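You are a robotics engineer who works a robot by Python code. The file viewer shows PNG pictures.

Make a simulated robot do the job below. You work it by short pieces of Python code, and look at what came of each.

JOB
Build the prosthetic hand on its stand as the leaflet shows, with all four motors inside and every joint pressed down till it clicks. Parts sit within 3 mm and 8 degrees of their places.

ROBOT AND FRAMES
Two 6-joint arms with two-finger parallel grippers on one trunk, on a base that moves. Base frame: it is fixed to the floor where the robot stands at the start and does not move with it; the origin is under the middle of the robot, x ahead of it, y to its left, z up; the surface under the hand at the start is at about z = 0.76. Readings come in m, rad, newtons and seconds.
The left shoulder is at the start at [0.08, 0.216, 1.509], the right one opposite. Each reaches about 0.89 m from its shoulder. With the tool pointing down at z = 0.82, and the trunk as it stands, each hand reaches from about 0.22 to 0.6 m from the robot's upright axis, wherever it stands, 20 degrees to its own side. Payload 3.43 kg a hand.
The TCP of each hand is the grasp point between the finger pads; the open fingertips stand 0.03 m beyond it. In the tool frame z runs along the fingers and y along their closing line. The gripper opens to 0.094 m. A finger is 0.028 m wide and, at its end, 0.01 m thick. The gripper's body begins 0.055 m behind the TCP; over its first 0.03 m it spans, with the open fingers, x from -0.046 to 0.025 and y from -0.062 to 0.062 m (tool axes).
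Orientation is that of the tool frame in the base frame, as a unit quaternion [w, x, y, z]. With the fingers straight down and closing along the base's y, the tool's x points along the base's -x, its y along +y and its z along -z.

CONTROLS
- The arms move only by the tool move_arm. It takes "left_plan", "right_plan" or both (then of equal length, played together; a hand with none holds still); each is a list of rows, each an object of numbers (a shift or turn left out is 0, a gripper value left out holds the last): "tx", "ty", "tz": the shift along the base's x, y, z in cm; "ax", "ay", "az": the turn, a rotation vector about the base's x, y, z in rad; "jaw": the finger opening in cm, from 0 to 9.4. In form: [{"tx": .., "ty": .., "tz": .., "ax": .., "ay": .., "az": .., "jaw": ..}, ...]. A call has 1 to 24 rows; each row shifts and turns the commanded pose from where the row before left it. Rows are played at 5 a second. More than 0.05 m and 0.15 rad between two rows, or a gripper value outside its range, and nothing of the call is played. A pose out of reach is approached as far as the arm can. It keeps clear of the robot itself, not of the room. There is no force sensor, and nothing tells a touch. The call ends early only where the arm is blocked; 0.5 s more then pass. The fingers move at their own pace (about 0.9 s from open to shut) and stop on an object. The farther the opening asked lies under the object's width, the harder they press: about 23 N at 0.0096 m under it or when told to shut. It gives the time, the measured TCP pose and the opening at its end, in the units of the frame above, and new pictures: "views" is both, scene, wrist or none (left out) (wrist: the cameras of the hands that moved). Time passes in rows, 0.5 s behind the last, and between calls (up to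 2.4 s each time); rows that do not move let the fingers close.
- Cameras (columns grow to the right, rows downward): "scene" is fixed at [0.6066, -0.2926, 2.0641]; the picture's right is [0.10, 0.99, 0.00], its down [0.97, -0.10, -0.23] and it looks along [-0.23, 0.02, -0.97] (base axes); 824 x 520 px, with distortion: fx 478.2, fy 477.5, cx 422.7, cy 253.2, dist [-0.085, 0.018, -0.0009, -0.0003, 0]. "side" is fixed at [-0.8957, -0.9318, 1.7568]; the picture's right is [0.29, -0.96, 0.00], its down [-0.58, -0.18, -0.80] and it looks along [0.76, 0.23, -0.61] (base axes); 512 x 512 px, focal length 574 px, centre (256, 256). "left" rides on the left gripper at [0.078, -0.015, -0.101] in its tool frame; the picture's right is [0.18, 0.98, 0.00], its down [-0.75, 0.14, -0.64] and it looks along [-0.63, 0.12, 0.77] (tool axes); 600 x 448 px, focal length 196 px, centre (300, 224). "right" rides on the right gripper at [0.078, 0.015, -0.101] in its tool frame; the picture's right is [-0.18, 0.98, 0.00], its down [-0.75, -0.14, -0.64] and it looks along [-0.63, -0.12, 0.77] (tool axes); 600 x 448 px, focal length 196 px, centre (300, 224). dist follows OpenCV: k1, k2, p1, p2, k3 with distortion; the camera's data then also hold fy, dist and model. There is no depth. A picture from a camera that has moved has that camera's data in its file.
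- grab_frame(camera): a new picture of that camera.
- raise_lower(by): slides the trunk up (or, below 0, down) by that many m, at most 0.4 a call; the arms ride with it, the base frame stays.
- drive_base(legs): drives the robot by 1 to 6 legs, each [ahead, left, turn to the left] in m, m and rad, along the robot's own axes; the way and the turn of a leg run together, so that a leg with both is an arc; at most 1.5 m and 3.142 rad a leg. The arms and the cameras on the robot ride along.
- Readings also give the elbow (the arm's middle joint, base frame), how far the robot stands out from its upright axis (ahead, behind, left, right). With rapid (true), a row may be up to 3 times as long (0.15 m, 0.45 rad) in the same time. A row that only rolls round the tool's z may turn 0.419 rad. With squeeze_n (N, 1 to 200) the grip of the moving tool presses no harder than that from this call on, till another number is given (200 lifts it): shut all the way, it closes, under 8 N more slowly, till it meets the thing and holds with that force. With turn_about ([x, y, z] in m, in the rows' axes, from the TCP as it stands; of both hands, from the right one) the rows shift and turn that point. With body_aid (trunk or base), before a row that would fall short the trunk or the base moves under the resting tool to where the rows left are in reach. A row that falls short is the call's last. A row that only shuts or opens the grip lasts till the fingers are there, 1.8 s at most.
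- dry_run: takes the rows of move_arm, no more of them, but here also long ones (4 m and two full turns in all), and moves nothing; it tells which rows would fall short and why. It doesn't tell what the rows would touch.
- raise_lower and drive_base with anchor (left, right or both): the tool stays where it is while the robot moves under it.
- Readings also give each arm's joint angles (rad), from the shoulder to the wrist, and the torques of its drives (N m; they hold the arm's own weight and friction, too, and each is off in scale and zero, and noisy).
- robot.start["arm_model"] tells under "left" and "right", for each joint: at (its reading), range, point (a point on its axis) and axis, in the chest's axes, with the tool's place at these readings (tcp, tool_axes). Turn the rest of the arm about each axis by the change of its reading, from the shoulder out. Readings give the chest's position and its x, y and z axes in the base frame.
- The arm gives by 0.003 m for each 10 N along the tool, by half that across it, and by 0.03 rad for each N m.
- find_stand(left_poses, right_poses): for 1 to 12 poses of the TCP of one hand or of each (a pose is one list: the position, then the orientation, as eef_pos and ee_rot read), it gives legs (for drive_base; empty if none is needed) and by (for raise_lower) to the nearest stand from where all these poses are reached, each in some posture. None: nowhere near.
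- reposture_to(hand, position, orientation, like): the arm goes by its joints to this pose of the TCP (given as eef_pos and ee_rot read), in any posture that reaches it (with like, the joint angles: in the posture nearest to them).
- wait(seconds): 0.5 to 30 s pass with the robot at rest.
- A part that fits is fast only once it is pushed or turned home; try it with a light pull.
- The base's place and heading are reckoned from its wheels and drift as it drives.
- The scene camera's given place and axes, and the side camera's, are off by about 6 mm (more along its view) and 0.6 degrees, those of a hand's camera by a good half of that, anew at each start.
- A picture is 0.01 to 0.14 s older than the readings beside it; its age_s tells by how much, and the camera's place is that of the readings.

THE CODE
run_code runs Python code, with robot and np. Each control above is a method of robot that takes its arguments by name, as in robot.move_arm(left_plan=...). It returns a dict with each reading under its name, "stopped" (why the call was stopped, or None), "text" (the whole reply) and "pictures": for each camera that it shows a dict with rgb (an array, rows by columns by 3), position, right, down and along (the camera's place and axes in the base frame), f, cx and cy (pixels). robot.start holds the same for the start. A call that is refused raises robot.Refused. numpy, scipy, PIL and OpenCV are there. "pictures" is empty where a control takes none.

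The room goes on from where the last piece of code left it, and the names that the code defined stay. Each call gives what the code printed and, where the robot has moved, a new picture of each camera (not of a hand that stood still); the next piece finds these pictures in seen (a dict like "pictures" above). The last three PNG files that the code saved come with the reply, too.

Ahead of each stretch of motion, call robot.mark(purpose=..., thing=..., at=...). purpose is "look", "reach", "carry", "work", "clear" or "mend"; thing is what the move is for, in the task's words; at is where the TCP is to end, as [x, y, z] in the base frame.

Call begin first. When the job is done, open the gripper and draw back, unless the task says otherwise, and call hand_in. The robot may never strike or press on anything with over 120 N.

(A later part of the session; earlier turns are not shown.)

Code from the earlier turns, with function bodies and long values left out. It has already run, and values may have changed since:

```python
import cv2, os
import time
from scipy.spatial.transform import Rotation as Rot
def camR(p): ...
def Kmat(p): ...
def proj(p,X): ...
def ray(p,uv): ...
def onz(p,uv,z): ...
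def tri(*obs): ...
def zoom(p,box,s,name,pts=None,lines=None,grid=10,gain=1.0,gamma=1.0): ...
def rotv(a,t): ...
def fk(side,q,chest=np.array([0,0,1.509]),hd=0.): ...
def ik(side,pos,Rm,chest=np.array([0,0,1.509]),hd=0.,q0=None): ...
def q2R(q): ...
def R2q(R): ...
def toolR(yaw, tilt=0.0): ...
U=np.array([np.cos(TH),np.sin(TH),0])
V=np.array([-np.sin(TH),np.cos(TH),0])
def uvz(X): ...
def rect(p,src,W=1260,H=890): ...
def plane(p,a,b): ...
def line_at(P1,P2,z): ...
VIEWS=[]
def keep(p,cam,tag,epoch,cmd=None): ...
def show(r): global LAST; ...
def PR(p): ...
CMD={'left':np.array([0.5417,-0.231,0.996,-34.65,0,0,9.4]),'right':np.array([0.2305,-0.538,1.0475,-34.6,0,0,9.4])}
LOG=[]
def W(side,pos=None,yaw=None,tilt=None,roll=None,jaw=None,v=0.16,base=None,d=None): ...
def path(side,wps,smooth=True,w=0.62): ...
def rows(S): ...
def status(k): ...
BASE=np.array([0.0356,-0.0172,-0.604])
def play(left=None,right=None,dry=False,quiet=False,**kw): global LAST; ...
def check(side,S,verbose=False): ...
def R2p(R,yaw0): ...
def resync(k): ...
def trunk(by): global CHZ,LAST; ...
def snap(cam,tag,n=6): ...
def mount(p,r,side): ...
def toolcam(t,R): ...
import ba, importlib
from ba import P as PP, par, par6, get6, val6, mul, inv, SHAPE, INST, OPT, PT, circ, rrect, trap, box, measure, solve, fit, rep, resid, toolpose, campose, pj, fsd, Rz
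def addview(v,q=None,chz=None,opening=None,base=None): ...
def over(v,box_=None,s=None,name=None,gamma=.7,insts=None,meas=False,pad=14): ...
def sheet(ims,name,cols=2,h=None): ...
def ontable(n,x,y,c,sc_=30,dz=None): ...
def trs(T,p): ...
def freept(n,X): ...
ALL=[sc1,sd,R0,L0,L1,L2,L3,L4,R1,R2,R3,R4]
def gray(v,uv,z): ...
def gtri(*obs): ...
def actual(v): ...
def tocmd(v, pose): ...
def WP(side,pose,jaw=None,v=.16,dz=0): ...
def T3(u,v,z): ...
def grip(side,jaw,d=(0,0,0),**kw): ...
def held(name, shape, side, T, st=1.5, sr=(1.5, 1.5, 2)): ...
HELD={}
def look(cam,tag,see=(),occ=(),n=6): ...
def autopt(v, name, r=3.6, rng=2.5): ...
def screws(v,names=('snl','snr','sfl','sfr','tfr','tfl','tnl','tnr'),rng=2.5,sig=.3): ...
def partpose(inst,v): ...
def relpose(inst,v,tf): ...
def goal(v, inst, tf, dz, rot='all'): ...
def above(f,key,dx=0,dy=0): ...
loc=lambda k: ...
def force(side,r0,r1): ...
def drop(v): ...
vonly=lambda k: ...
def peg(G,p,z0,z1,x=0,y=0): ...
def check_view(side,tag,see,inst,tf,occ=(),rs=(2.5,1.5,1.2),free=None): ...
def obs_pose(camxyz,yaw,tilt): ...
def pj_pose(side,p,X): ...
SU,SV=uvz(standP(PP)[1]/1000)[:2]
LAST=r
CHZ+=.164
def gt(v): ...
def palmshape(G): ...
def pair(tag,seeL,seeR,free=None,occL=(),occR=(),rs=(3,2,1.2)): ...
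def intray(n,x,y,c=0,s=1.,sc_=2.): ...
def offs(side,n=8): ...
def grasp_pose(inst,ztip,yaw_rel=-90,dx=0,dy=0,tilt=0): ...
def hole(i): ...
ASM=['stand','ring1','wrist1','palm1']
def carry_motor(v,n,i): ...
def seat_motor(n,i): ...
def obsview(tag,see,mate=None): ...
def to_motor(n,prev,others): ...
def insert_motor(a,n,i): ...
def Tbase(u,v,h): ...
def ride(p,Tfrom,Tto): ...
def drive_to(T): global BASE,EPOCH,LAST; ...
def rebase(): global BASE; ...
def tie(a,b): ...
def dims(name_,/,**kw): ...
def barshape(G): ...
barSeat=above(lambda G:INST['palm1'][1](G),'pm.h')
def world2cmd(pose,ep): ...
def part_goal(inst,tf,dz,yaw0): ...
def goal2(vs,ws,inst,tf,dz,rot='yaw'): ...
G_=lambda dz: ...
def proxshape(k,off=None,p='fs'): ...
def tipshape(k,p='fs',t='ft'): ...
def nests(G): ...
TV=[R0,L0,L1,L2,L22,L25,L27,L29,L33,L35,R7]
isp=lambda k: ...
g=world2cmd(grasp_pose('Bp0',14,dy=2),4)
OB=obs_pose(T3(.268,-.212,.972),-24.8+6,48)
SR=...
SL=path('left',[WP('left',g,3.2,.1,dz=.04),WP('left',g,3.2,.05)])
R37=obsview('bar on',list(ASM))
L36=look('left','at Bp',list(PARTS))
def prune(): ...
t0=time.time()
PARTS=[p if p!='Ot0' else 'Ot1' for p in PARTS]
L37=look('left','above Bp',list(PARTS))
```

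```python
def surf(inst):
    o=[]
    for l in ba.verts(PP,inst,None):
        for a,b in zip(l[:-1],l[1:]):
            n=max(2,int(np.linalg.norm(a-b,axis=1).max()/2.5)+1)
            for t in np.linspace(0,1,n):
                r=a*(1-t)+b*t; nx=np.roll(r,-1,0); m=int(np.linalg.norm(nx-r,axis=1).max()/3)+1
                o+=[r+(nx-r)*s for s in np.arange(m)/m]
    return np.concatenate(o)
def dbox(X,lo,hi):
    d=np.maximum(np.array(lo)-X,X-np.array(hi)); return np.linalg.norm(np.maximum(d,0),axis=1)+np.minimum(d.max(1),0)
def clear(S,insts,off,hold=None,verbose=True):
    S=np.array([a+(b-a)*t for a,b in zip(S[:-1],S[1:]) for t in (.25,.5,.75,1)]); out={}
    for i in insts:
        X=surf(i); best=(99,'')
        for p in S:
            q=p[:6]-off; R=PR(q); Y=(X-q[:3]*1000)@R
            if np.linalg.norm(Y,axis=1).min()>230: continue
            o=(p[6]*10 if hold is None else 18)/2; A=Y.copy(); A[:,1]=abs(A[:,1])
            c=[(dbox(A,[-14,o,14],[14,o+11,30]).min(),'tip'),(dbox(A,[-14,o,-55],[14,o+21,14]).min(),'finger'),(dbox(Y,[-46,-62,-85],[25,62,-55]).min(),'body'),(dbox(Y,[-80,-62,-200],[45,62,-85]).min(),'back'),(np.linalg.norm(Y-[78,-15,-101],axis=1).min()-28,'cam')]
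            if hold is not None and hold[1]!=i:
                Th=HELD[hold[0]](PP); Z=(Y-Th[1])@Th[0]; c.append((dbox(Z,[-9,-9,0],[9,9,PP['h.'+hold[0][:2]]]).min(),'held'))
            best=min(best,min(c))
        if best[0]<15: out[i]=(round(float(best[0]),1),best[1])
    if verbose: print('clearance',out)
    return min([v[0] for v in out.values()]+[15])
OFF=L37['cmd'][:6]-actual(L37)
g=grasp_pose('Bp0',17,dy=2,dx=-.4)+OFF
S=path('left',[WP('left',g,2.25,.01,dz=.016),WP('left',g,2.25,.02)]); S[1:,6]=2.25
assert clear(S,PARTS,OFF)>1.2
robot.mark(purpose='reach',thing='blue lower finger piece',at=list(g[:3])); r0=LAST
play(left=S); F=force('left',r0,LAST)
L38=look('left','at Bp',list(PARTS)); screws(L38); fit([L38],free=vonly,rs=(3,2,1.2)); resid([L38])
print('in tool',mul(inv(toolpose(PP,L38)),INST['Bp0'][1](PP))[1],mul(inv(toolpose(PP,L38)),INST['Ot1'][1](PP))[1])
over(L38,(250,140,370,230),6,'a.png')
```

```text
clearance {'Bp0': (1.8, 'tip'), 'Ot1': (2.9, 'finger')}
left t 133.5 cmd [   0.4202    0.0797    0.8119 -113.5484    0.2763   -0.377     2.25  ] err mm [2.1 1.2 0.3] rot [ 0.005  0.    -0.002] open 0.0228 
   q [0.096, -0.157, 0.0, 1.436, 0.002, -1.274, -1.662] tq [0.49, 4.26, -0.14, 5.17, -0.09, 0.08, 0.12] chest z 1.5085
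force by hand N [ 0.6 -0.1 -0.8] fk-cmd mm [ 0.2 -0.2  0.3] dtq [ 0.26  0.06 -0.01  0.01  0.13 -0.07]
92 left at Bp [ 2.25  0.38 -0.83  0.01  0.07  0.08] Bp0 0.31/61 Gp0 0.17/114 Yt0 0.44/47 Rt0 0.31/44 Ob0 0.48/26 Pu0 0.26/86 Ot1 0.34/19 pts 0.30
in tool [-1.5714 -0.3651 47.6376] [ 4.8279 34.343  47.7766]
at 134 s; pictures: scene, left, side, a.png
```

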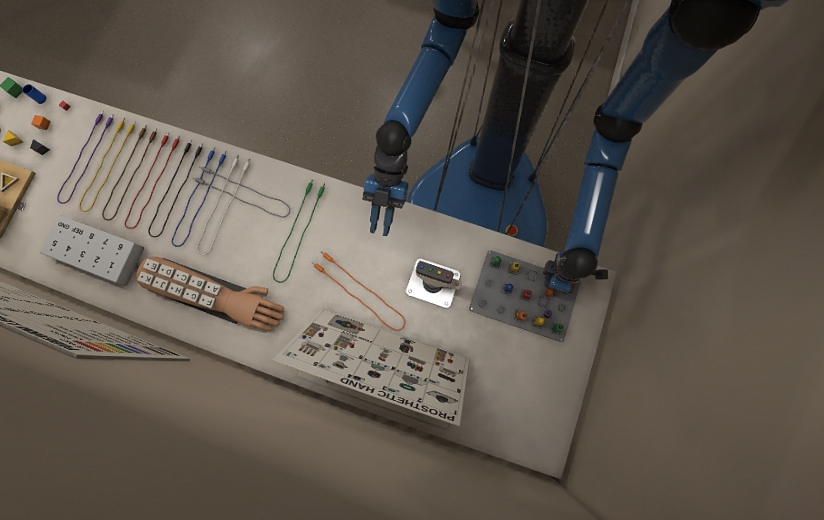

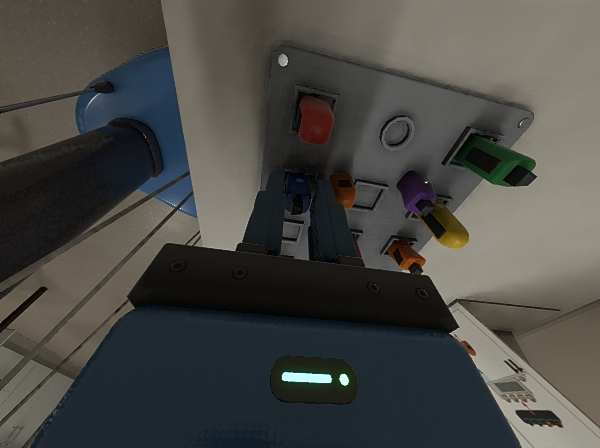

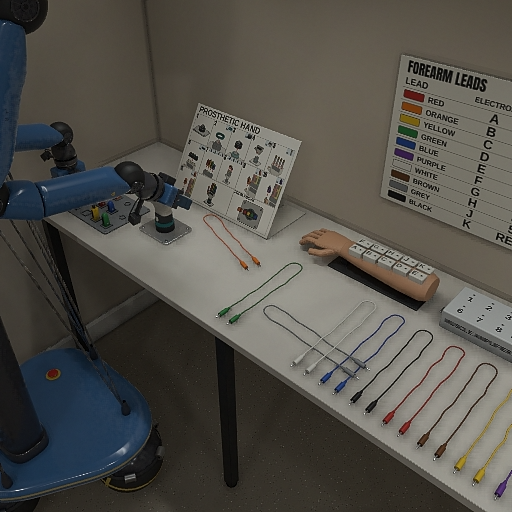

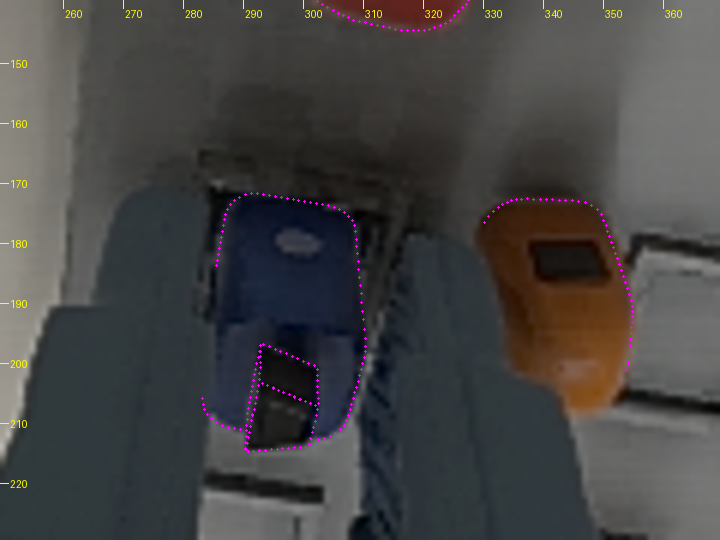

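```python
EPOCH=5; par6('ep5',(2.5,2.5,.5),(.03,.03,.3),v=val6('ep4')); L37['epoch']=L38['epoch']=5
OBSEP=205; par6('ep205',2,.2,v=val6('ep204'))
solve([L37,L38],free=lambda k:k[0]=='v' or k.startswith('ep5'))
OPT['bar']={0:dict(),**{k:dict(sil=(1,)) for k in (1,2,3,4)}}
IDX=dict(R=0,Y=1,G=2,B=3)
def barpeg(c): return lambda G,v=None:mul(INST['bar1'][1](G),(np.eye(3),np.array([0,(1.5-IDX[c])*G['pm.p'],G['br.h']])))
def ontop(k,off=None): return lambda G,v=None:mul(INST[k+'S'][1](G),(np.eye(3),np.array([0,0 if off is None else G[off],G['h.'+k]])))
SEAT={c+'p':barpeg(c) for c in IDX}; SEAT.update({c+'t':ontop(c+'p') for c in IDX})
def curoff(n=3):
    vs=[v for v in ALL if v['cam']=='left' and v['epoch']==EPOCH and not v.get('loaded')][-n:]
    return np.mean([v['cmd'][:6]-actual(v) for v in vs],0)
def topz(): return max(surf(i)[:,2].max() for i in ASM[3:])
def carry_part(v,k,src=None):
    src=src or k+'0'; T=mul(inv(toolpose(PP,v)),INST[src][1](PP)); H=k+'H'
    grip('left',0,quiet=True); print('opening',LAST['left_opening']); assert .014<LAST['left_opening']<.021
    a=Rot.from_matrix(T[0]@np.array([[0,1,0],[1,0,0],[0,0,-1.]]).T).as_rotvec()   # the pads square the part up
    T=(rotv([0,1,0],a[1])@np.array([[0,1,0],[1,0,0],[0,0,-1.]]),T[1]*[1,0,1])
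    held(H,k,'left',T,st=(.6,.4,.6),sr=(.6,.8,1.))
    PARTS.remove(src); off=curoff()
    hv=part_goal(H,SEAT[k],11.5,-114)+off; zt=max(hv[2]+.008,(topz()+9+T[1][2])/1000)
    robot.mark(purpose='carry',thing=NAME[k],at=list(hv[:3]-[0,0,.0115]))
    p0=uvz(CMD['left'][:3]); hu=uvz(hv[:3]); vv=min(SV+.10,p0[1]-.01)
    S=path('left',[W('left',d=[0,0,.07],v=.13),W('left',T3(SU+(p0[0]-SU)*.35,vv,zt-.004),v=.2),W('left',T3(hu[0],max(hu[1],SV)+.035,zt+.003),hv[3],hv[4],hv[5],v=.16),WP('left',hv,v=.12,dz=zt-hv[2]),WP('left',hv,v=.04)])
    assert clear(S,PARTS+ASM[3:],off,hold=(H,src))>1.5
    play(left=S,quiet=True)
    a,b=pair(k+' over peg',[H]+ASM,[H]+ASM,free=lambda q:loc(q) or q in('ep%d.%s'%(OBSEP,c) for c in 'xyzabc')); rep(H)
    return a,b
NAME={c+s:n+t for c,n in dict(R='red',Y='yellow',G='green',B='blue').items() for s,t in dict(p=' lower finger piece',t=' fingertip').items()}
NAME.update(Ob='orange thumb base',Pu='purple thumb piece',Ot='orange thumb tip')
L39,R38=carry_part(L38,'Bp')
fit(ALL,rs=(1.2,)); rep('bar1','BpH','ep5','ep205'); relpose('BpH',L39,SEAT['Bp'])
sheet([over(L39,(265,50,345,225),4.2),over(R38,(385,130,515,230),6)],'a.png')
```

```text
opening 0.0177
clearance {'Ot1': (6.3, 'tip'), 'bar1': (3.4, 'held')}
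93 left Bp over peg [ 0.13  0.39 -1.31 -0.14  0.07  0.11] BpH 0.25/59 stand 0.22/30 ring1 0.42/28 wrist1 0.43/27 palm1 0.32/80 bar1 0.29/317 pts 0.32
94 right Bp over peg [ 0.02 -0.01 -0.02 -0.01  0.    0.01] BpH 0.40/20 stand 0.28/104 ring1 0.16/84 wrist1 0.35/68 palm1 0.20/145 bar1 0.32/255 pts 0.99
BpH .x=0.40(0.22) .y=0.06(0.24) .z=-0.77(0.27) .a=-0.21(0.42) .b=-0.55(0.39) .c=0.53(0.81)
bar1 .x=-0.35(0.14) .y=0.17(0.12) .z=-0.19(0.32) .a=-0.07(0.10) .b=-0.08(0.16) .c=0.34(0.13)
BpH .x=0.31(0.26) .y=0.05(0.25) .z=-0.63(0.34) .a=-0.13(0.44) .b=-0.49(0.41) .c=0.54(0.82)
ep5 .x=-2.56(0.55) .y=0.89(0.75) .z=-0.44(0.34) .a=0.00(0.03) .b=0.01(0.03) .c=-0.03(0.07)
ep205 .x=-1.43(1.37) .y=-1.18(1.31) .z=-2.89(0.78) .a=-0.06(0.08) .b=-0.25(0.09) .c=0.21(0.13)
rel BpH pos [-0.48 -0.44 11.51] rot [-0.26 -0.53  0.74] sd [0.27 0.23 0.24 0.45 0.44 0.82]
at 138 s; pictures: scene, left, side, a.png
```

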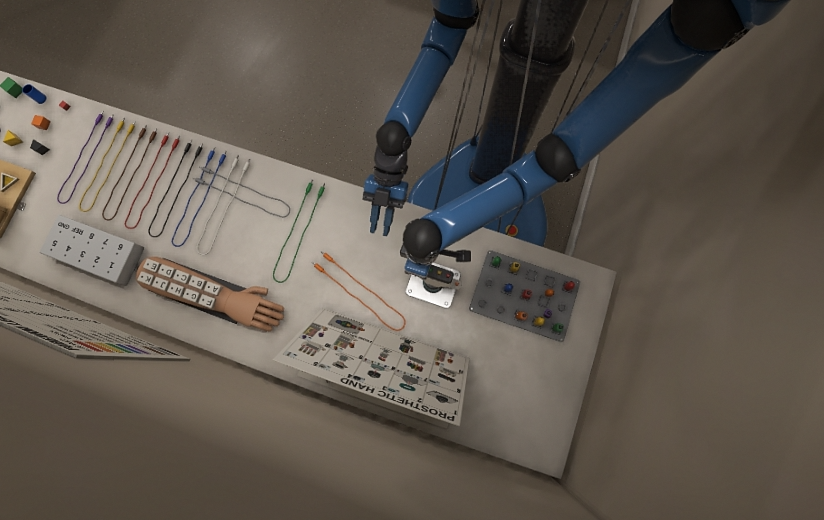

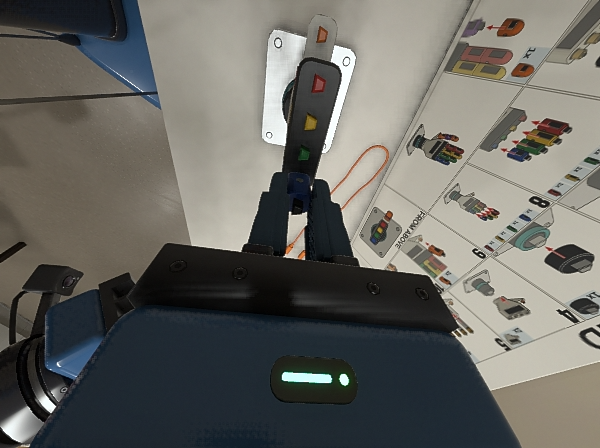

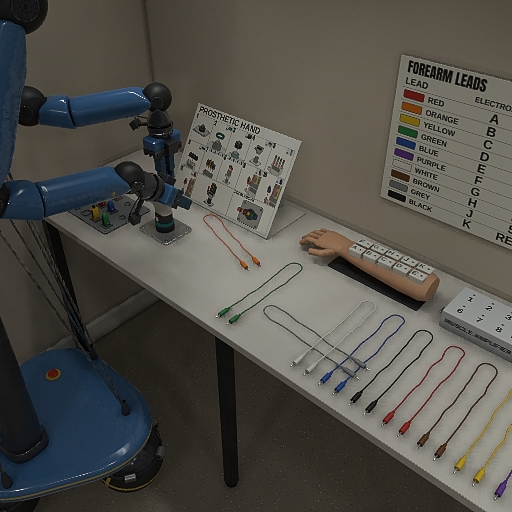

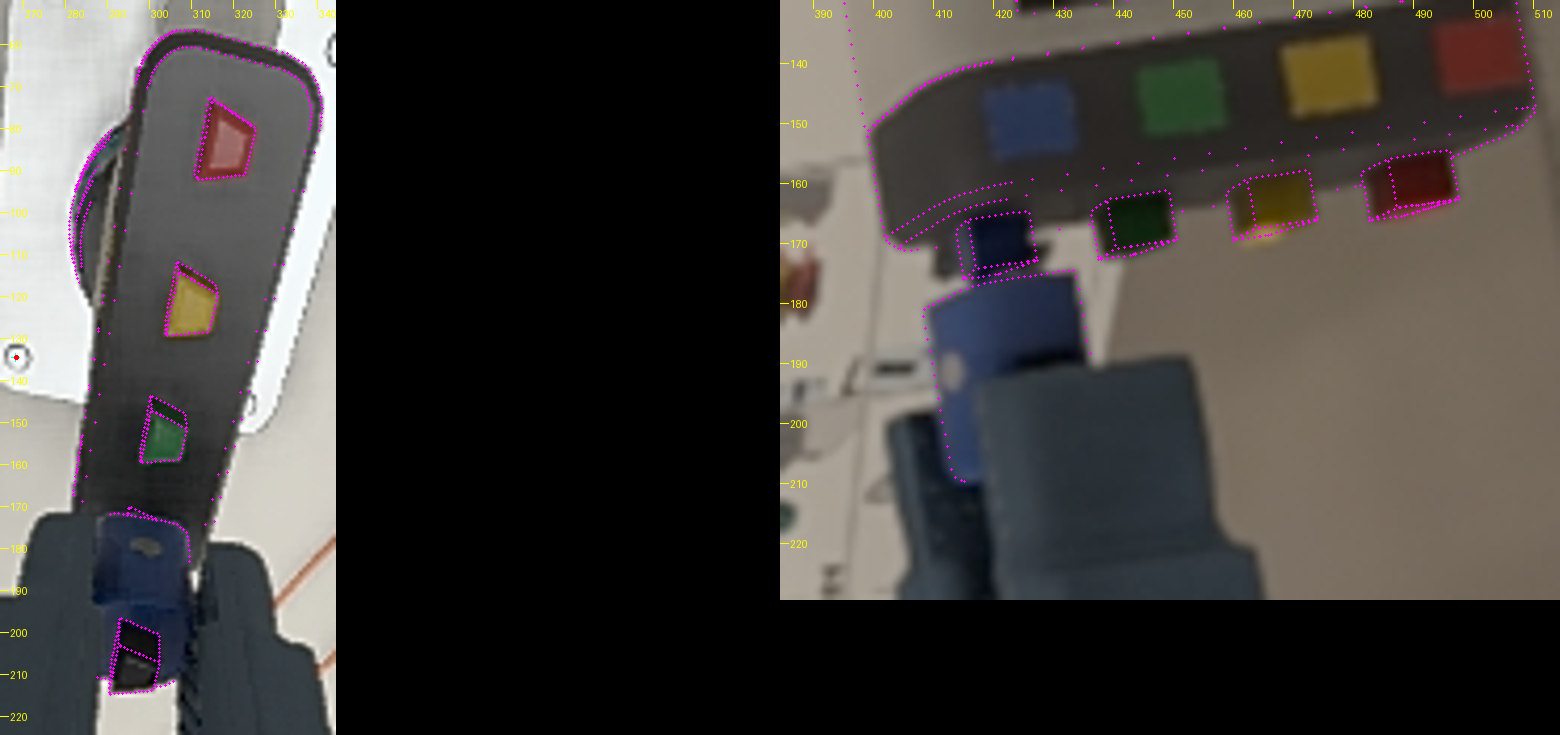

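```python
def meas(tag,H,k):
    a,b=pair(tag,[H]+ASM,[H]+ASM,free=vonly,rs=(3,2)); y=relpose(H,a,SEAT[k]); drop(a); drop(b); return y,a,b
def insert_part(a,k,press=4.8,pull=3.4):
    H=k+'H'; y=relpose(H,a,SEAT[k]); assert np.hypot(*y[:2])<2.6 and abs(y[3:]).max()<4 and 9<y[2]<15
    G_=lambda dz:goal(a,H,SEAT[k],dz,None); r0=LAST
    robot.mark(purpose='work',thing=NAME[k]+': press onto its peg',at=list(G_(0)[:3]))
    play(left=path('left',[WP('left',G_(9),v=.01),WP('left',G_(4.5),v=.014)]),quiet=True); F=force('left',r0,LAST); assert F[2]>-5.5
    play(left=path('left',[WP('left',G_(-press),v=.016)]),quiet=True); F=force('left',r0,LAST)
    y,a1,b1=meas('pressed',H,k); assert y[2]<1.6
    robot.mark(purpose='work',thing=NAME[k]+': light pull test',at=list(G_(0)[:3]))
    play(left=path('left',[WP('left',G_(pull+max(0,y[2])),v=.022)]),quiet=True); F=force('left',r0,LAST)
    y2,a2,b2=meas('pulled',H,k); print('==> pull',F[2].round(1),'N, rose',(y2[2]-y[2]).round(2)); assert F[2]>3.5 and y2[2]-y[2]<1.5
    seat_part(k); return b1
def seat_part(k):
    par6(k+'S',(.4,.4,.8),(.4,.4,1.5),reset=True); INST[k+'S']=(k,lambda G,v=None:mul(SEAT[k](G),get6(G,k+'S'))); ASM.append(k+'S')
b=insert_part(L39,'Bp'); over(b,(385,130,515,230),6,'a.png')
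```

```text
rel BpH pos [-0.48 -0.44 11.51] rot [-0.26 -0.53  0.74] sd [0.27 0.23 0.24 0.45 0.44 0.82]
force by hand N [ 0.3 -0.3 -0.3] fk-cmd mm [-0.4 -0.3  0.4] dtq [-0.24  0.81 -0.49 -0.07  0.04  0.03]
force by hand N [  1.3  -2.7 -12.2] fk-cmd mm [ 0.3 -1.7  4.3] dtq [-0.83 -3.72 -3.77 -0.1   0.55  0.08]
95 left pressed [-1.14  1.21 -0.39 -0.05  0.06  0.1 ] BpH 0.25/57 stand 0.28/28 ring1 0.45/29 wrist1 0.42/30 palm1 0.35/69 bar1 0.33/338 pts 0.72
96 right pressed [-0.34  0.44  0.99 -0.06 -0.04  0.12] BpH 0.32/16 stand 0.28/108 ring1 0.19/80 wrist1 0.33/72 palm1 0.24/146 bar1 0.32/225 pts 1.18
rel BpH pos [-0.13 -0.17 -0.21] rot [-0.26 -0.6   0.69] sd [0.07 0.03 0.18 0.05 0.04 0.06]
force by hand N [ 0.7  0.3 -0.1] fk-cmd mm [-0.8  0.4 -0.9] dtq [ 0.27  0.8  -0.58 -0.16 -0.05 -0.02]
97 left pulled [-0.23 -0.87 -2.45 -0.07 -0.08 -0.01] BpH 0.25/58 stand 0.24/28 ring1 0.45/27 wrist1 0.48/25 palm1 0.35/60 bar1 0.37/330 pts 0.63
98 right pulled [ 0.05 -0.25 -0.03  0.05  0.    0.  ] BpH 0.45/9 stand 0.27/103 ring1 0.16/83 wrist1 0.35/67 palm1 0.24/143 bar1 0.55/102 pts 1.22
rel BpH pos [-0.29 -0.09  0.7 ] rot [-0.08 -0.56  0.58] sd [0.08 0.04 0.25 0.05 0.04 0.07]
==> pull -0.1 N, rose 0.92
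Traceback (most recent call last):
  File "code75", line 17, in <module>
    b=insert_part(L39,'Bp'); over(b,(385,130,515,230),6,'a.png')
  File "code75", line 13, in insert_part
    y2,a2,b2=meas('pulled',H,k); print('==> pull',F[2].round(1),'N, rose',(y2[2]-y[2]).round(2)); assert F[2]>3.5 and y2[2]-y[2]<1.5
                                                                                                         ^^^^^^^^^^^^^^^^^^^^^^^^^^^
AssertionError
at 141 s; pictures: scene, left, side
```

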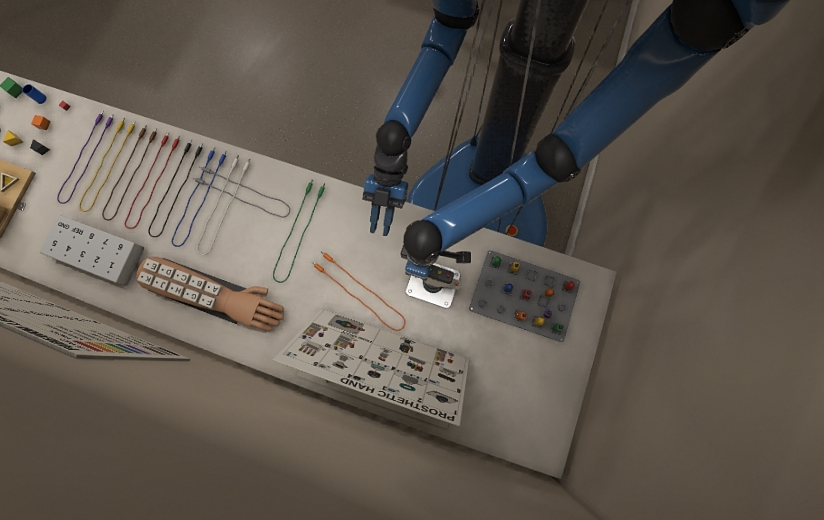

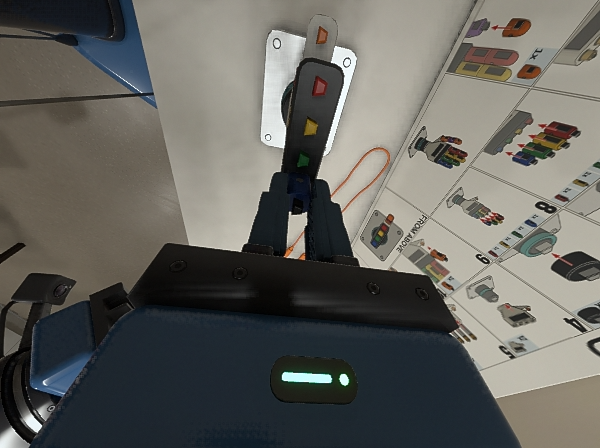

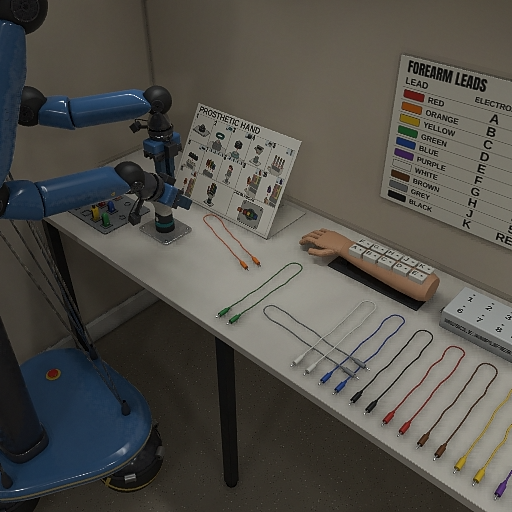

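```python
a1,b1,a2,b2=VIEWS[95:99]
for r_,c in LOG[-4:]: print(r_['t'],r_['left_eef_pos'],c['left'][:3],r_['chest position'],r_['left_joint angles'],r_['left_joint torques'],r_['left_opening'])
sheet([zoom(v,(395,140,465,200),8,None,gamma=.55) for v in (b1,b2)]+[zoom(v,(270,140,340,200),8,None,gamma=.5) for v in (a1,a2)],'a.png',2)
```

```text
138.0 [0.3835, -0.2689, 0.9819] [ 0.3816 -0.2716  0.983 ] [0.0015, 0.0068, 1.5085] [-0.686, 0.387, 0.0, 1.306, -0.002, -1.688, -0.878] [0.83, 12.82, -0.11, 6.13, 0.01, 0.08, 0.1] 0.0177
139.1 [0.3847, -0.2687, 0.9747] [ 0.3822 -0.2714  0.9759] [0.0014, 0.0063, 1.5085] [-0.684, 0.387, 0.0, 1.285, -0.002, -1.667, -0.88] [0.59, 13.63, -0.13, 5.64, -0.06, 0.12, 0.13] 0.0177
140.0 [0.3842, -0.2691, 0.9713] [ 0.3822 -0.2714  0.9666] [0.0003, 0.0059, 1.5098] [-0.684, 0.391, 0.0, 1.262, -0.002, -1.646, -0.881] [0.0, 9.1, -0.15, 2.36, -0.09, 0.63, 0.18] 0.0177
141.0 [0.3844, -0.2679, 0.9743] [ 0.3822 -0.2714  0.9748] [0.0024, 0.007, 1.5093] [-0.684, 0.386, 0.0, 1.279, -0.002, -1.662, -0.881] [1.1, 13.62, -0.14, 5.55, -0.15, 0.03, 0.08] 0.0177
at 141 s; pictures: a.png
```

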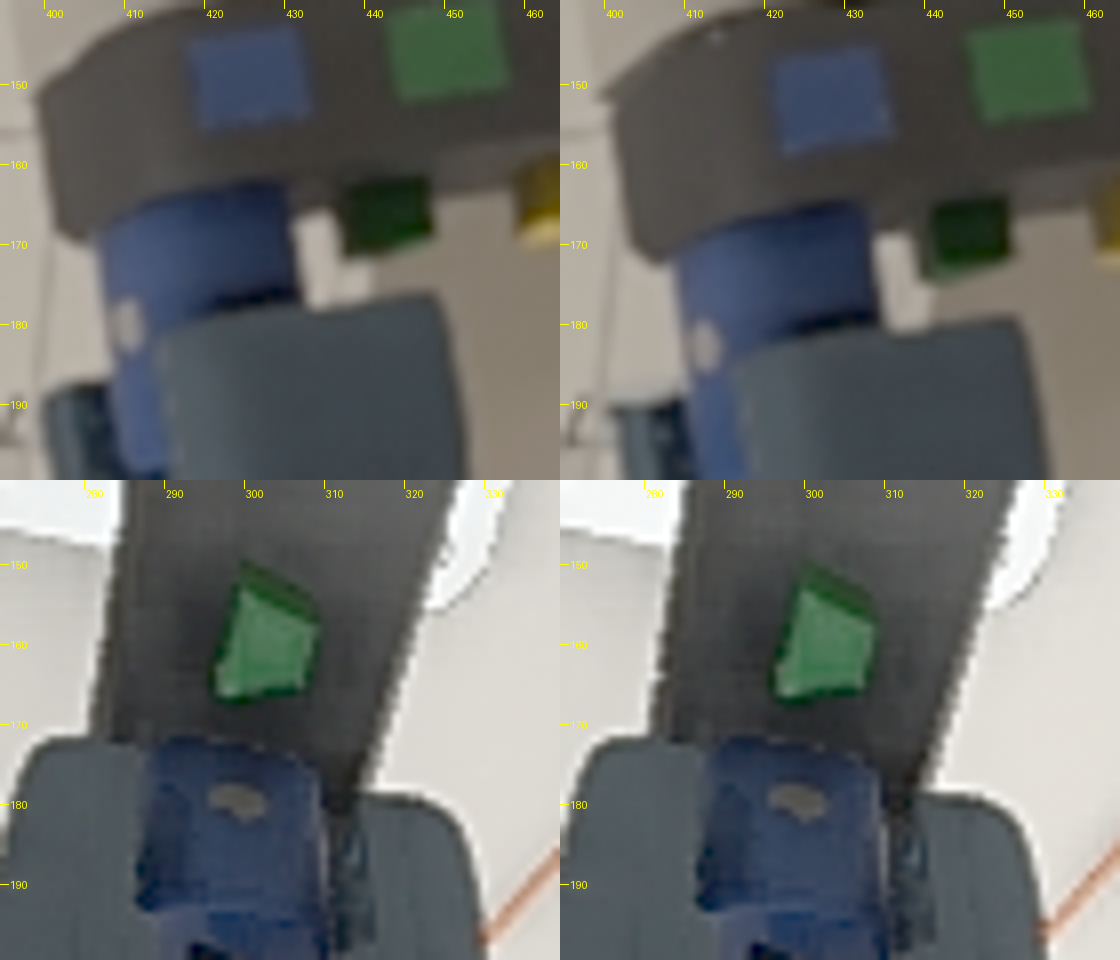

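```python
d=np.clip(abs(b1['rgb'].astype(int)-b2['rgb'])*5,0,255).astype(np.uint8)
sheet([zoom(R37,(385,0,535,200),3.6,None,gamma=.55),zoom(b2,(385,0,535,200),3.6,None,gamma=.55),zoom(d,(385,0,535,200),3.6,None)],'a.png',3)
sheet([zoom(v,(390,115,520,175),10,None,gamma=.55) for v in (R37,b2)],'b.png',1)
```

```text
at 141 s; pictures: a.png, b.png
```

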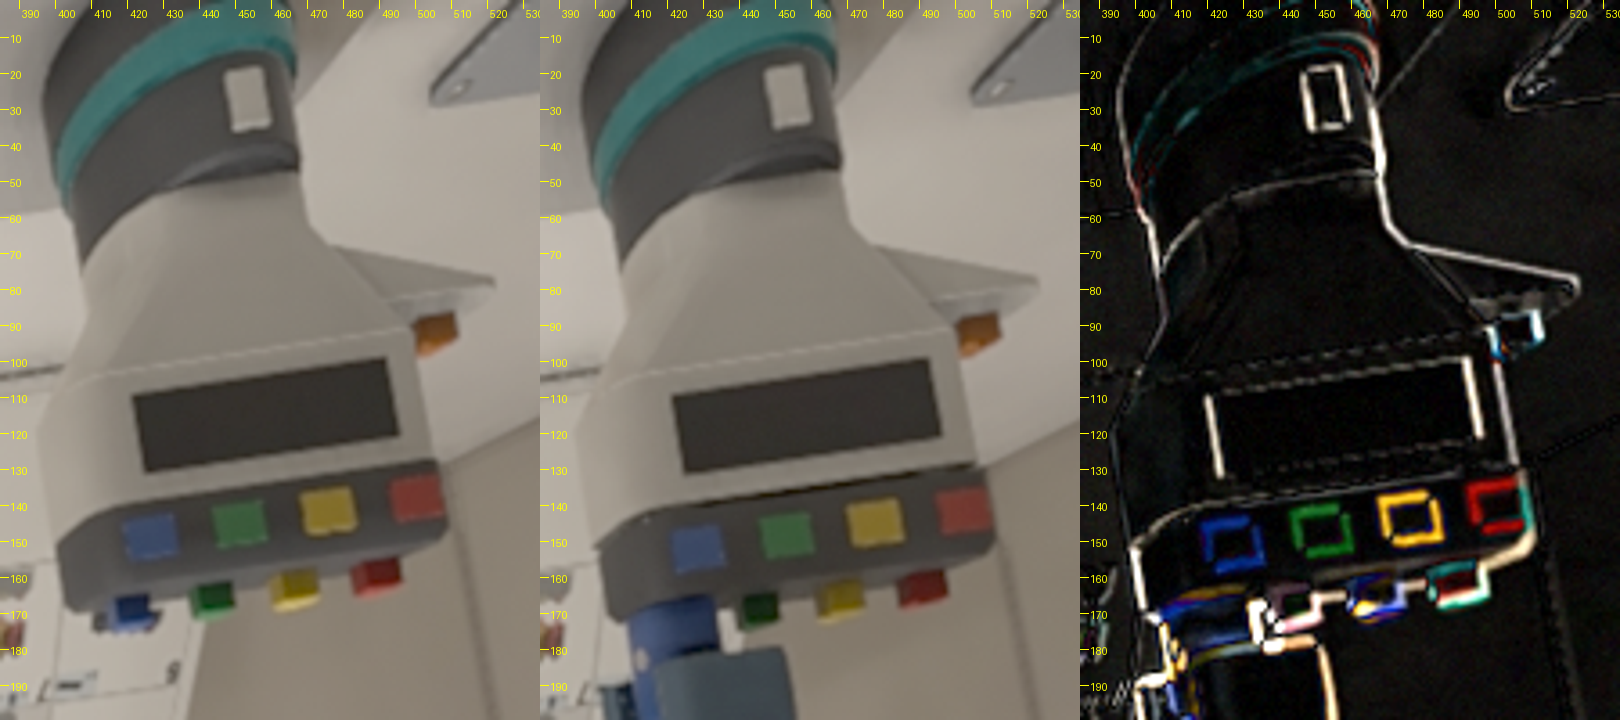

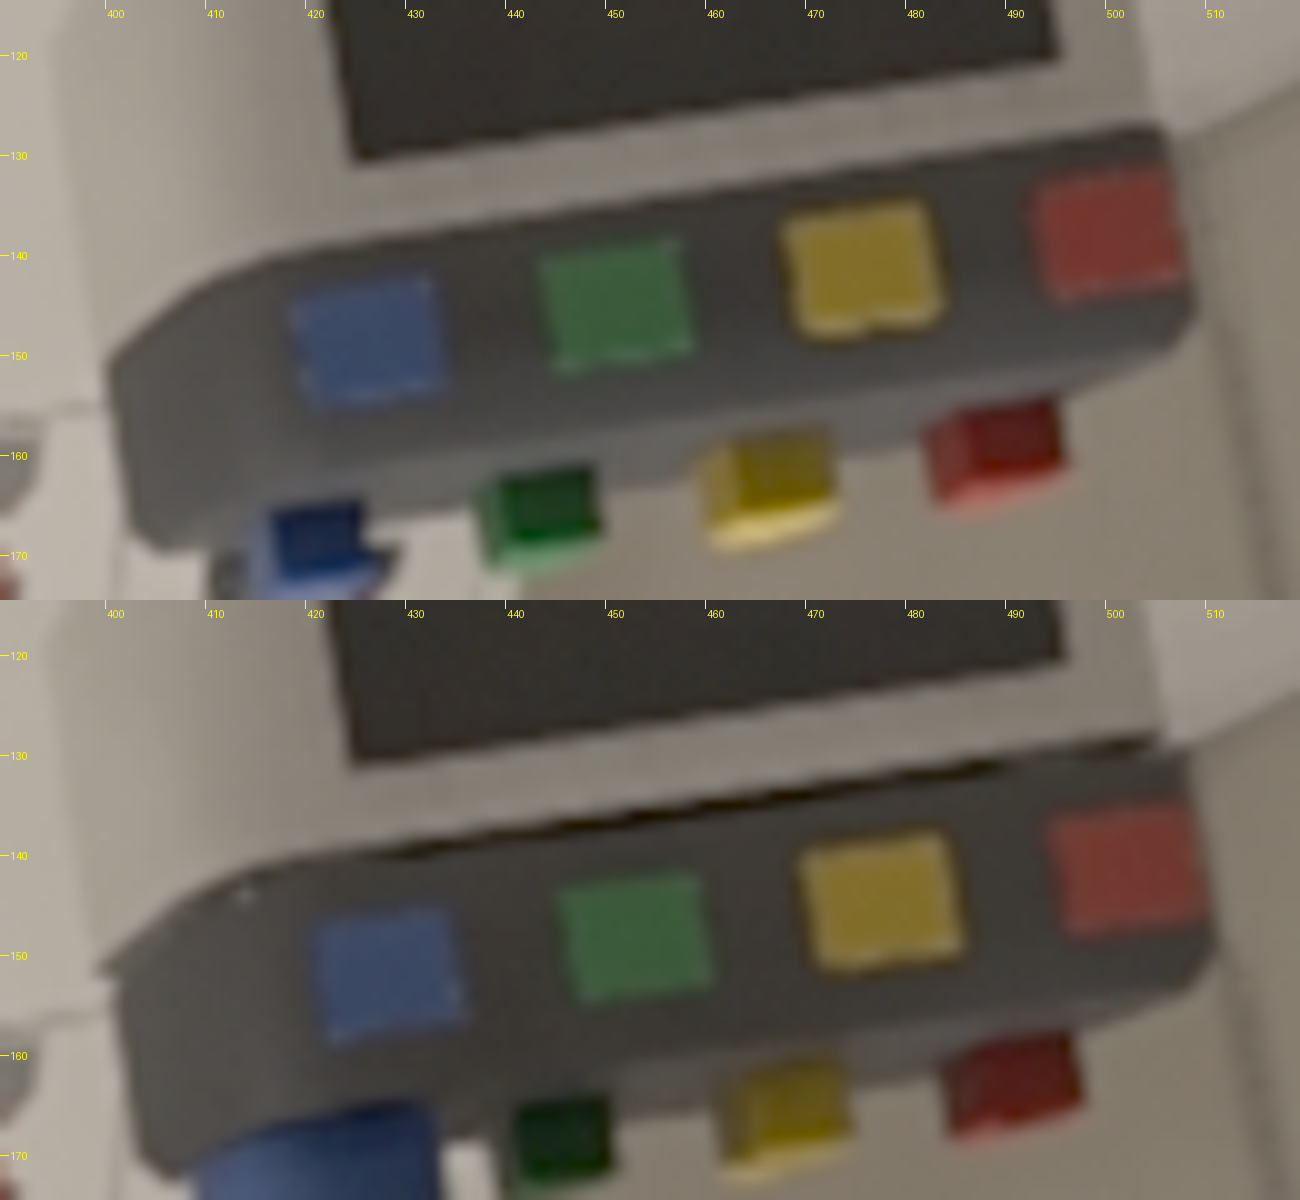

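```python
robot.mark(purpose='mend',thing='press the knuckle bar back onto the palm',at=list(goal(L39,'BpH',SEAT['Bp'],0,None)[:3]))
r0=LOG[-4][0]; G_=lambda dz:goal(L39,'BpH',SEAT['Bp'],dz,None)
play(left=path('left',[WP('left',G_(-5.8),v=.014)]),quiet=True); F=force('left',r0,LAST)
y,a3,b3=meas('pressed','BpH','Bp')
def shifts(b,ref,boxes):
    # sub-pixel shift of picture patches against a reference picture
    o={}
    for n,(x0,y0,x1,y1) in boxes.items():
        t=ref['rgb'][y0:y1,x0:x1].astype(np.float32); im=b['rgb'][y0-7:y1+7,x0-7:x1+7].astype(np.float32)
        t=cv2.resize(t,None,fx=5,fy=5,interpolation=cv2.INTER_CUBIC); im=cv2.resize(im,None,fx=5,fy=5,interpolation=cv2.INTER_CUBIC)
        S=cv2.matchTemplate(im,t,cv2.TM_CCOEFF_NORMED); j,i=np.unravel_index(S.argmax(),S.shape); o[n]=(round(i/5-7,1),round(j/5-7,1))
    return o
BX=dict(ring=(410,10,462,36),palm=(416,95,497,133),barB=(415,141,461,156),barR=(465,133,506,149))
print(shifts(b3,R37,BX),shifts(b2,R37,BX),shifts(b1,R37,BX))
zoom(b3,(390,115,520,195),8,'a.png',gamma=.55)
```

```text
force by hand N [  1.3  -3.8 -13.9] fk-cmd mm [ 1.3 -1.4  5. ] dtq [-0.7  -4.07 -4.04  0.06  0.75  0.06]
99 left pressed [-2.15  0.8  -0.35 -0.07 -0.25  0.06] BpH 0.25/58 stand 0.26/28 ring1 0.40/29 wrist1 0.39/23 palm1 0.46/104 bar1 0.34/332 pts 0.51
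100 right pressed [-0.38  0.82  0.39 -0.04 -0.03  0.17] BpH 0.48/12 stand 0.29/106 ring1 0.20/78 wrist1 0.34/71 palm1 0.25/147 bar1 0.32/225 pts 1.20
rel BpH pos [ 0.07 -0.18 -0.47] rot [-0.09 -0.81  0.77] sd [0.07 0.03 0.21 0.05 0.04 0.06]
{'ring': (np.float64(-1.2), np.float64(0.0)), 'palm': (np.float64(-1.6), np.float64(0.8)), 'barB': (np.float64(-0.8), np.float64(0.4)), 'barR': (np.float64(-1.2), np.float64(1.0))} {'ring': (np.float64(0.0), np.float64(-1.0)), 'palm': (np.float64(0.4), np.float64(0.2)), 'barB': (np.float64(1.8), np.float64(2.6)), 'barR': (np.float64(2.0), np.float64(3.2))} {'ring': (np.float64(-1.2), np.float64(0.0)), 'palm': (np.float64(-1.4), np.float64(0.8)), 'barB': (np.float64(-0.8), np.float64(0.2)), 'barR': (np.float64(-0.8), np.float64(0.6))}
at 142 s; pictures: scene, side, a.png
```

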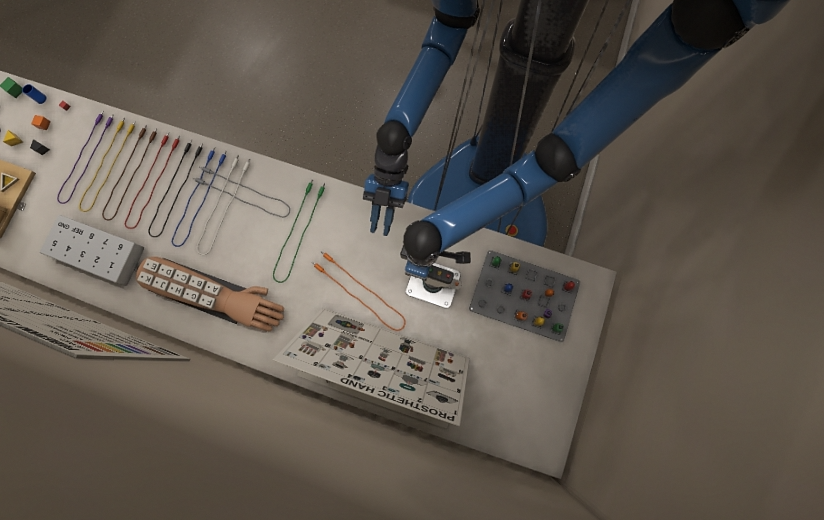

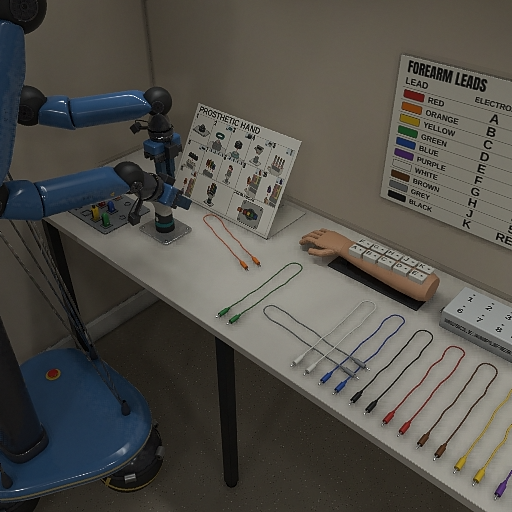

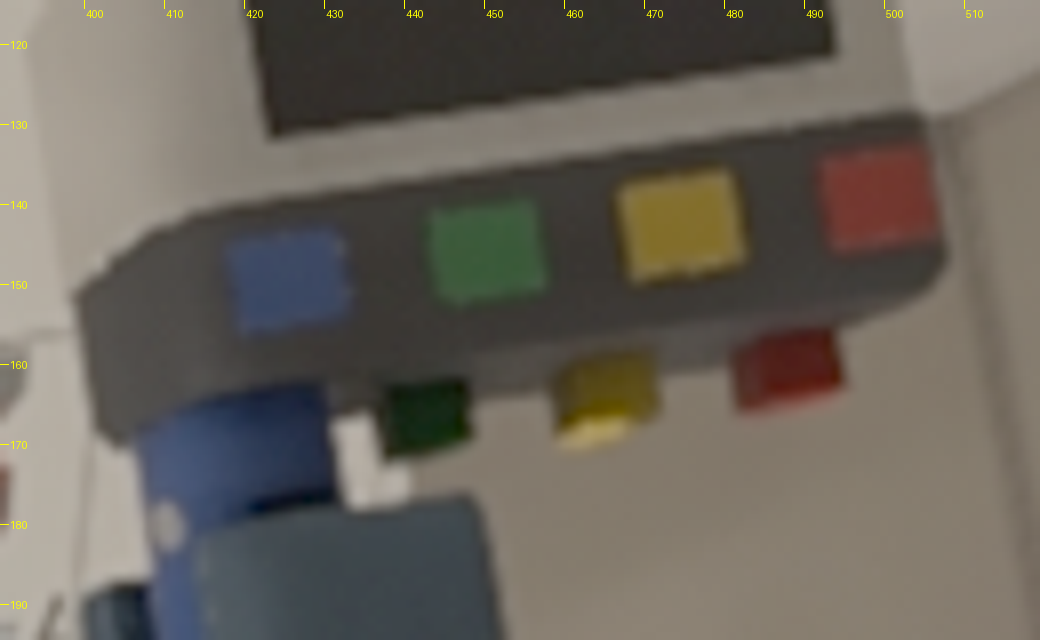

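```python
def slide_test(G_,k,up=4.5,sq=3):
    robot.mark(purpose='work',thing=NAME[k]+': light pull test',at=list(G_(up)[:3]))
    r0=LAST; p=lambda dz:np.r_[G_(dz),0]; z0=(CMD['left'][2]-G_(0)[2])*1000
    S=np.array([CMD['left'],p(z0/2),p(0),p(0),p(up/2),p(up)])
    play(left=S,quiet=True,squeeze_n=sq); print('opening',LAST['left_opening'])
slide_test(G_,'Bp'); force('left',r0,LAST)
a4=look('left','slide',[]); b4=look('right','slide',[]); drop(a4); drop(b4)
print(shifts(b4,R37,BX)); print(shifts(b4,b3,dict(BX,blue=(404,160,432,176),finger=(425,172,455,185))))
sheet([zoom(b4,(390,115,520,195),7,None,gamma=.55),zoom(a4,(270,140,340,220),7,None,gamma=.5)],'a.png')
```

```text
opening 0.0188
force by hand N [-0.   0.7  1. ] fk-cmd mm [-0.7  0.2 -0.7] dtq [ 0.07  0.66 -0.14 -0.07 -0.16 -0.01]
{'ring': (np.float64(0.4), np.float64(-1.0)), 'palm': (np.float64(0.6), np.float64(0.2)), 'barB': (np.float64(2.6), np.float64(4.0)), 'barR': (np.float64(2.8), np.float64(4.6))}
{'ring': (np.float64(1.8), np.float64(-1.2)), 'palm': (np.float64(2.2), np.float64(-0.6)), 'barB': (np.float64(3.4), np.float64(3.6)), 'barR': (np.float64(3.8), np.float64(3.6)), 'blue': (np.float64(2.8), np.float64(3.4)), 'finger': (np.float64(3.2), np.float64(3.6))}
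at 143 s; pictures: scene, left, side, a.png
```

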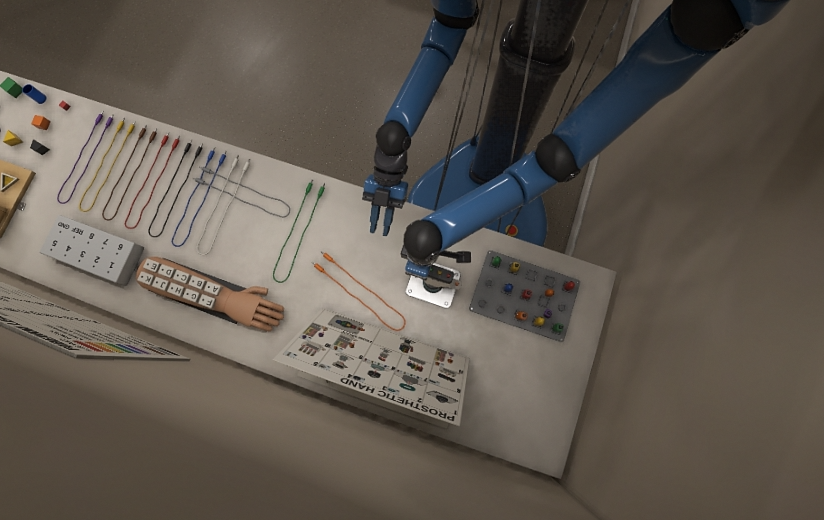

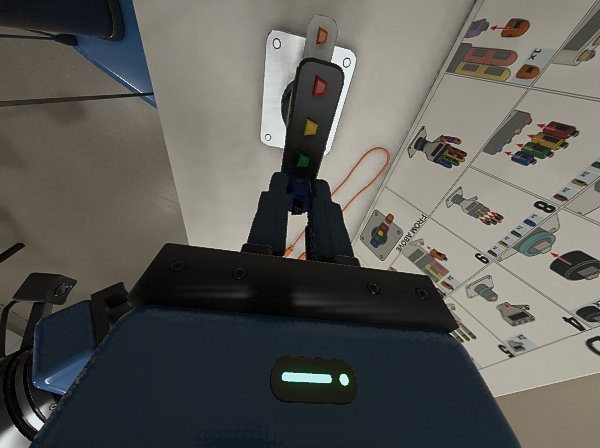

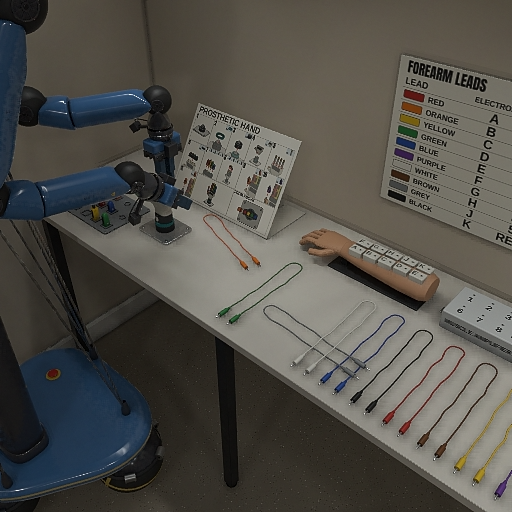

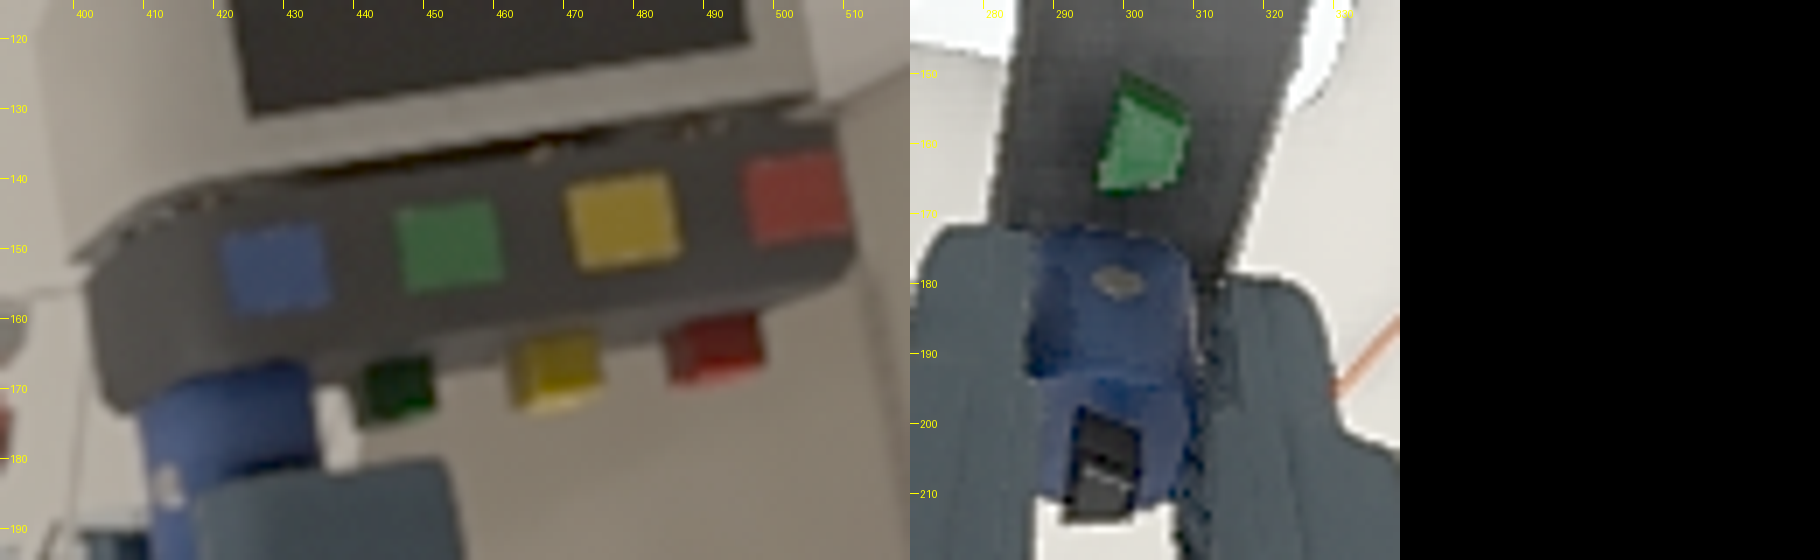

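```python
robot.mark(purpose='mend',thing='press the knuckle bar back onto the palm',at=list(G_(0)[:3]))
S=path('left',[WP('left',G_(-8.5),v=.014)]); play(left=np.r_[S[:1],S],quiet=True,squeeze_n=200); F=force('left',r0,LAST); print(LAST['left_opening'])
a5=look('left','press',[]); b5=look('right','press',[]); drop(a5); drop(b5)
BX2=dict(BX,blue=(404,160,432,176),finger=(425,172,455,185))
f1=lambda o:{k:(float(a),float(b)) for k,(a,b) in o.items()}
print(f1(shifts(b5,b3,BX2)))
slide_test(G_,'Bp',up=3.5); force('left',r0,LAST)
a6=look('left','slide',[]); b6=look('right','slide',[]); drop(a6); drop(b6)
print(f1(shifts(b6,R37,BX))); print(f1(shifts(b6,b3,BX2)))
zoom(b6,(390,115,520,195),7,'a.png',gamma=.55)
```

```text
force by hand N [ -0.6  -3.2 -19. ] fk-cmd mm [ 0.6 -1.9  7.4] dtq [-1.23 -7.98 -5.54  0.37  0.49  0.08]
0.0179
{'ring': (-0.2, 0.2), 'palm': (-0.2, 0.0), 'barB': (-0.2, 0.0), 'barR': (-0.2, -0.2), 'blue': (-0.2, -0.4), 'finger': (0.0, -0.4)}
opening 0.0187
force by hand N [-0.   0.8  0.7] fk-cmd mm [ 0.  -0.2 -0.3] dtq [-0.44  0.03  0.04 -0.16 -0.15  0.07]
{'ring': (0.2, -0.8), 'palm': (0.4, 0.4), 'barB': (2.0, 3.6), 'barR': (2.0, 3.6)}
{'ring': (1.6, -1.0), 'palm': (2.0, -0.6), 'barB': (3.0, 3.2), 'barR': (3.2, 2.8), 'blue': (2.6, 3.0), 'finger': (2.8, 2.6)}
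at 146 s; pictures: scene, side, a.png
```

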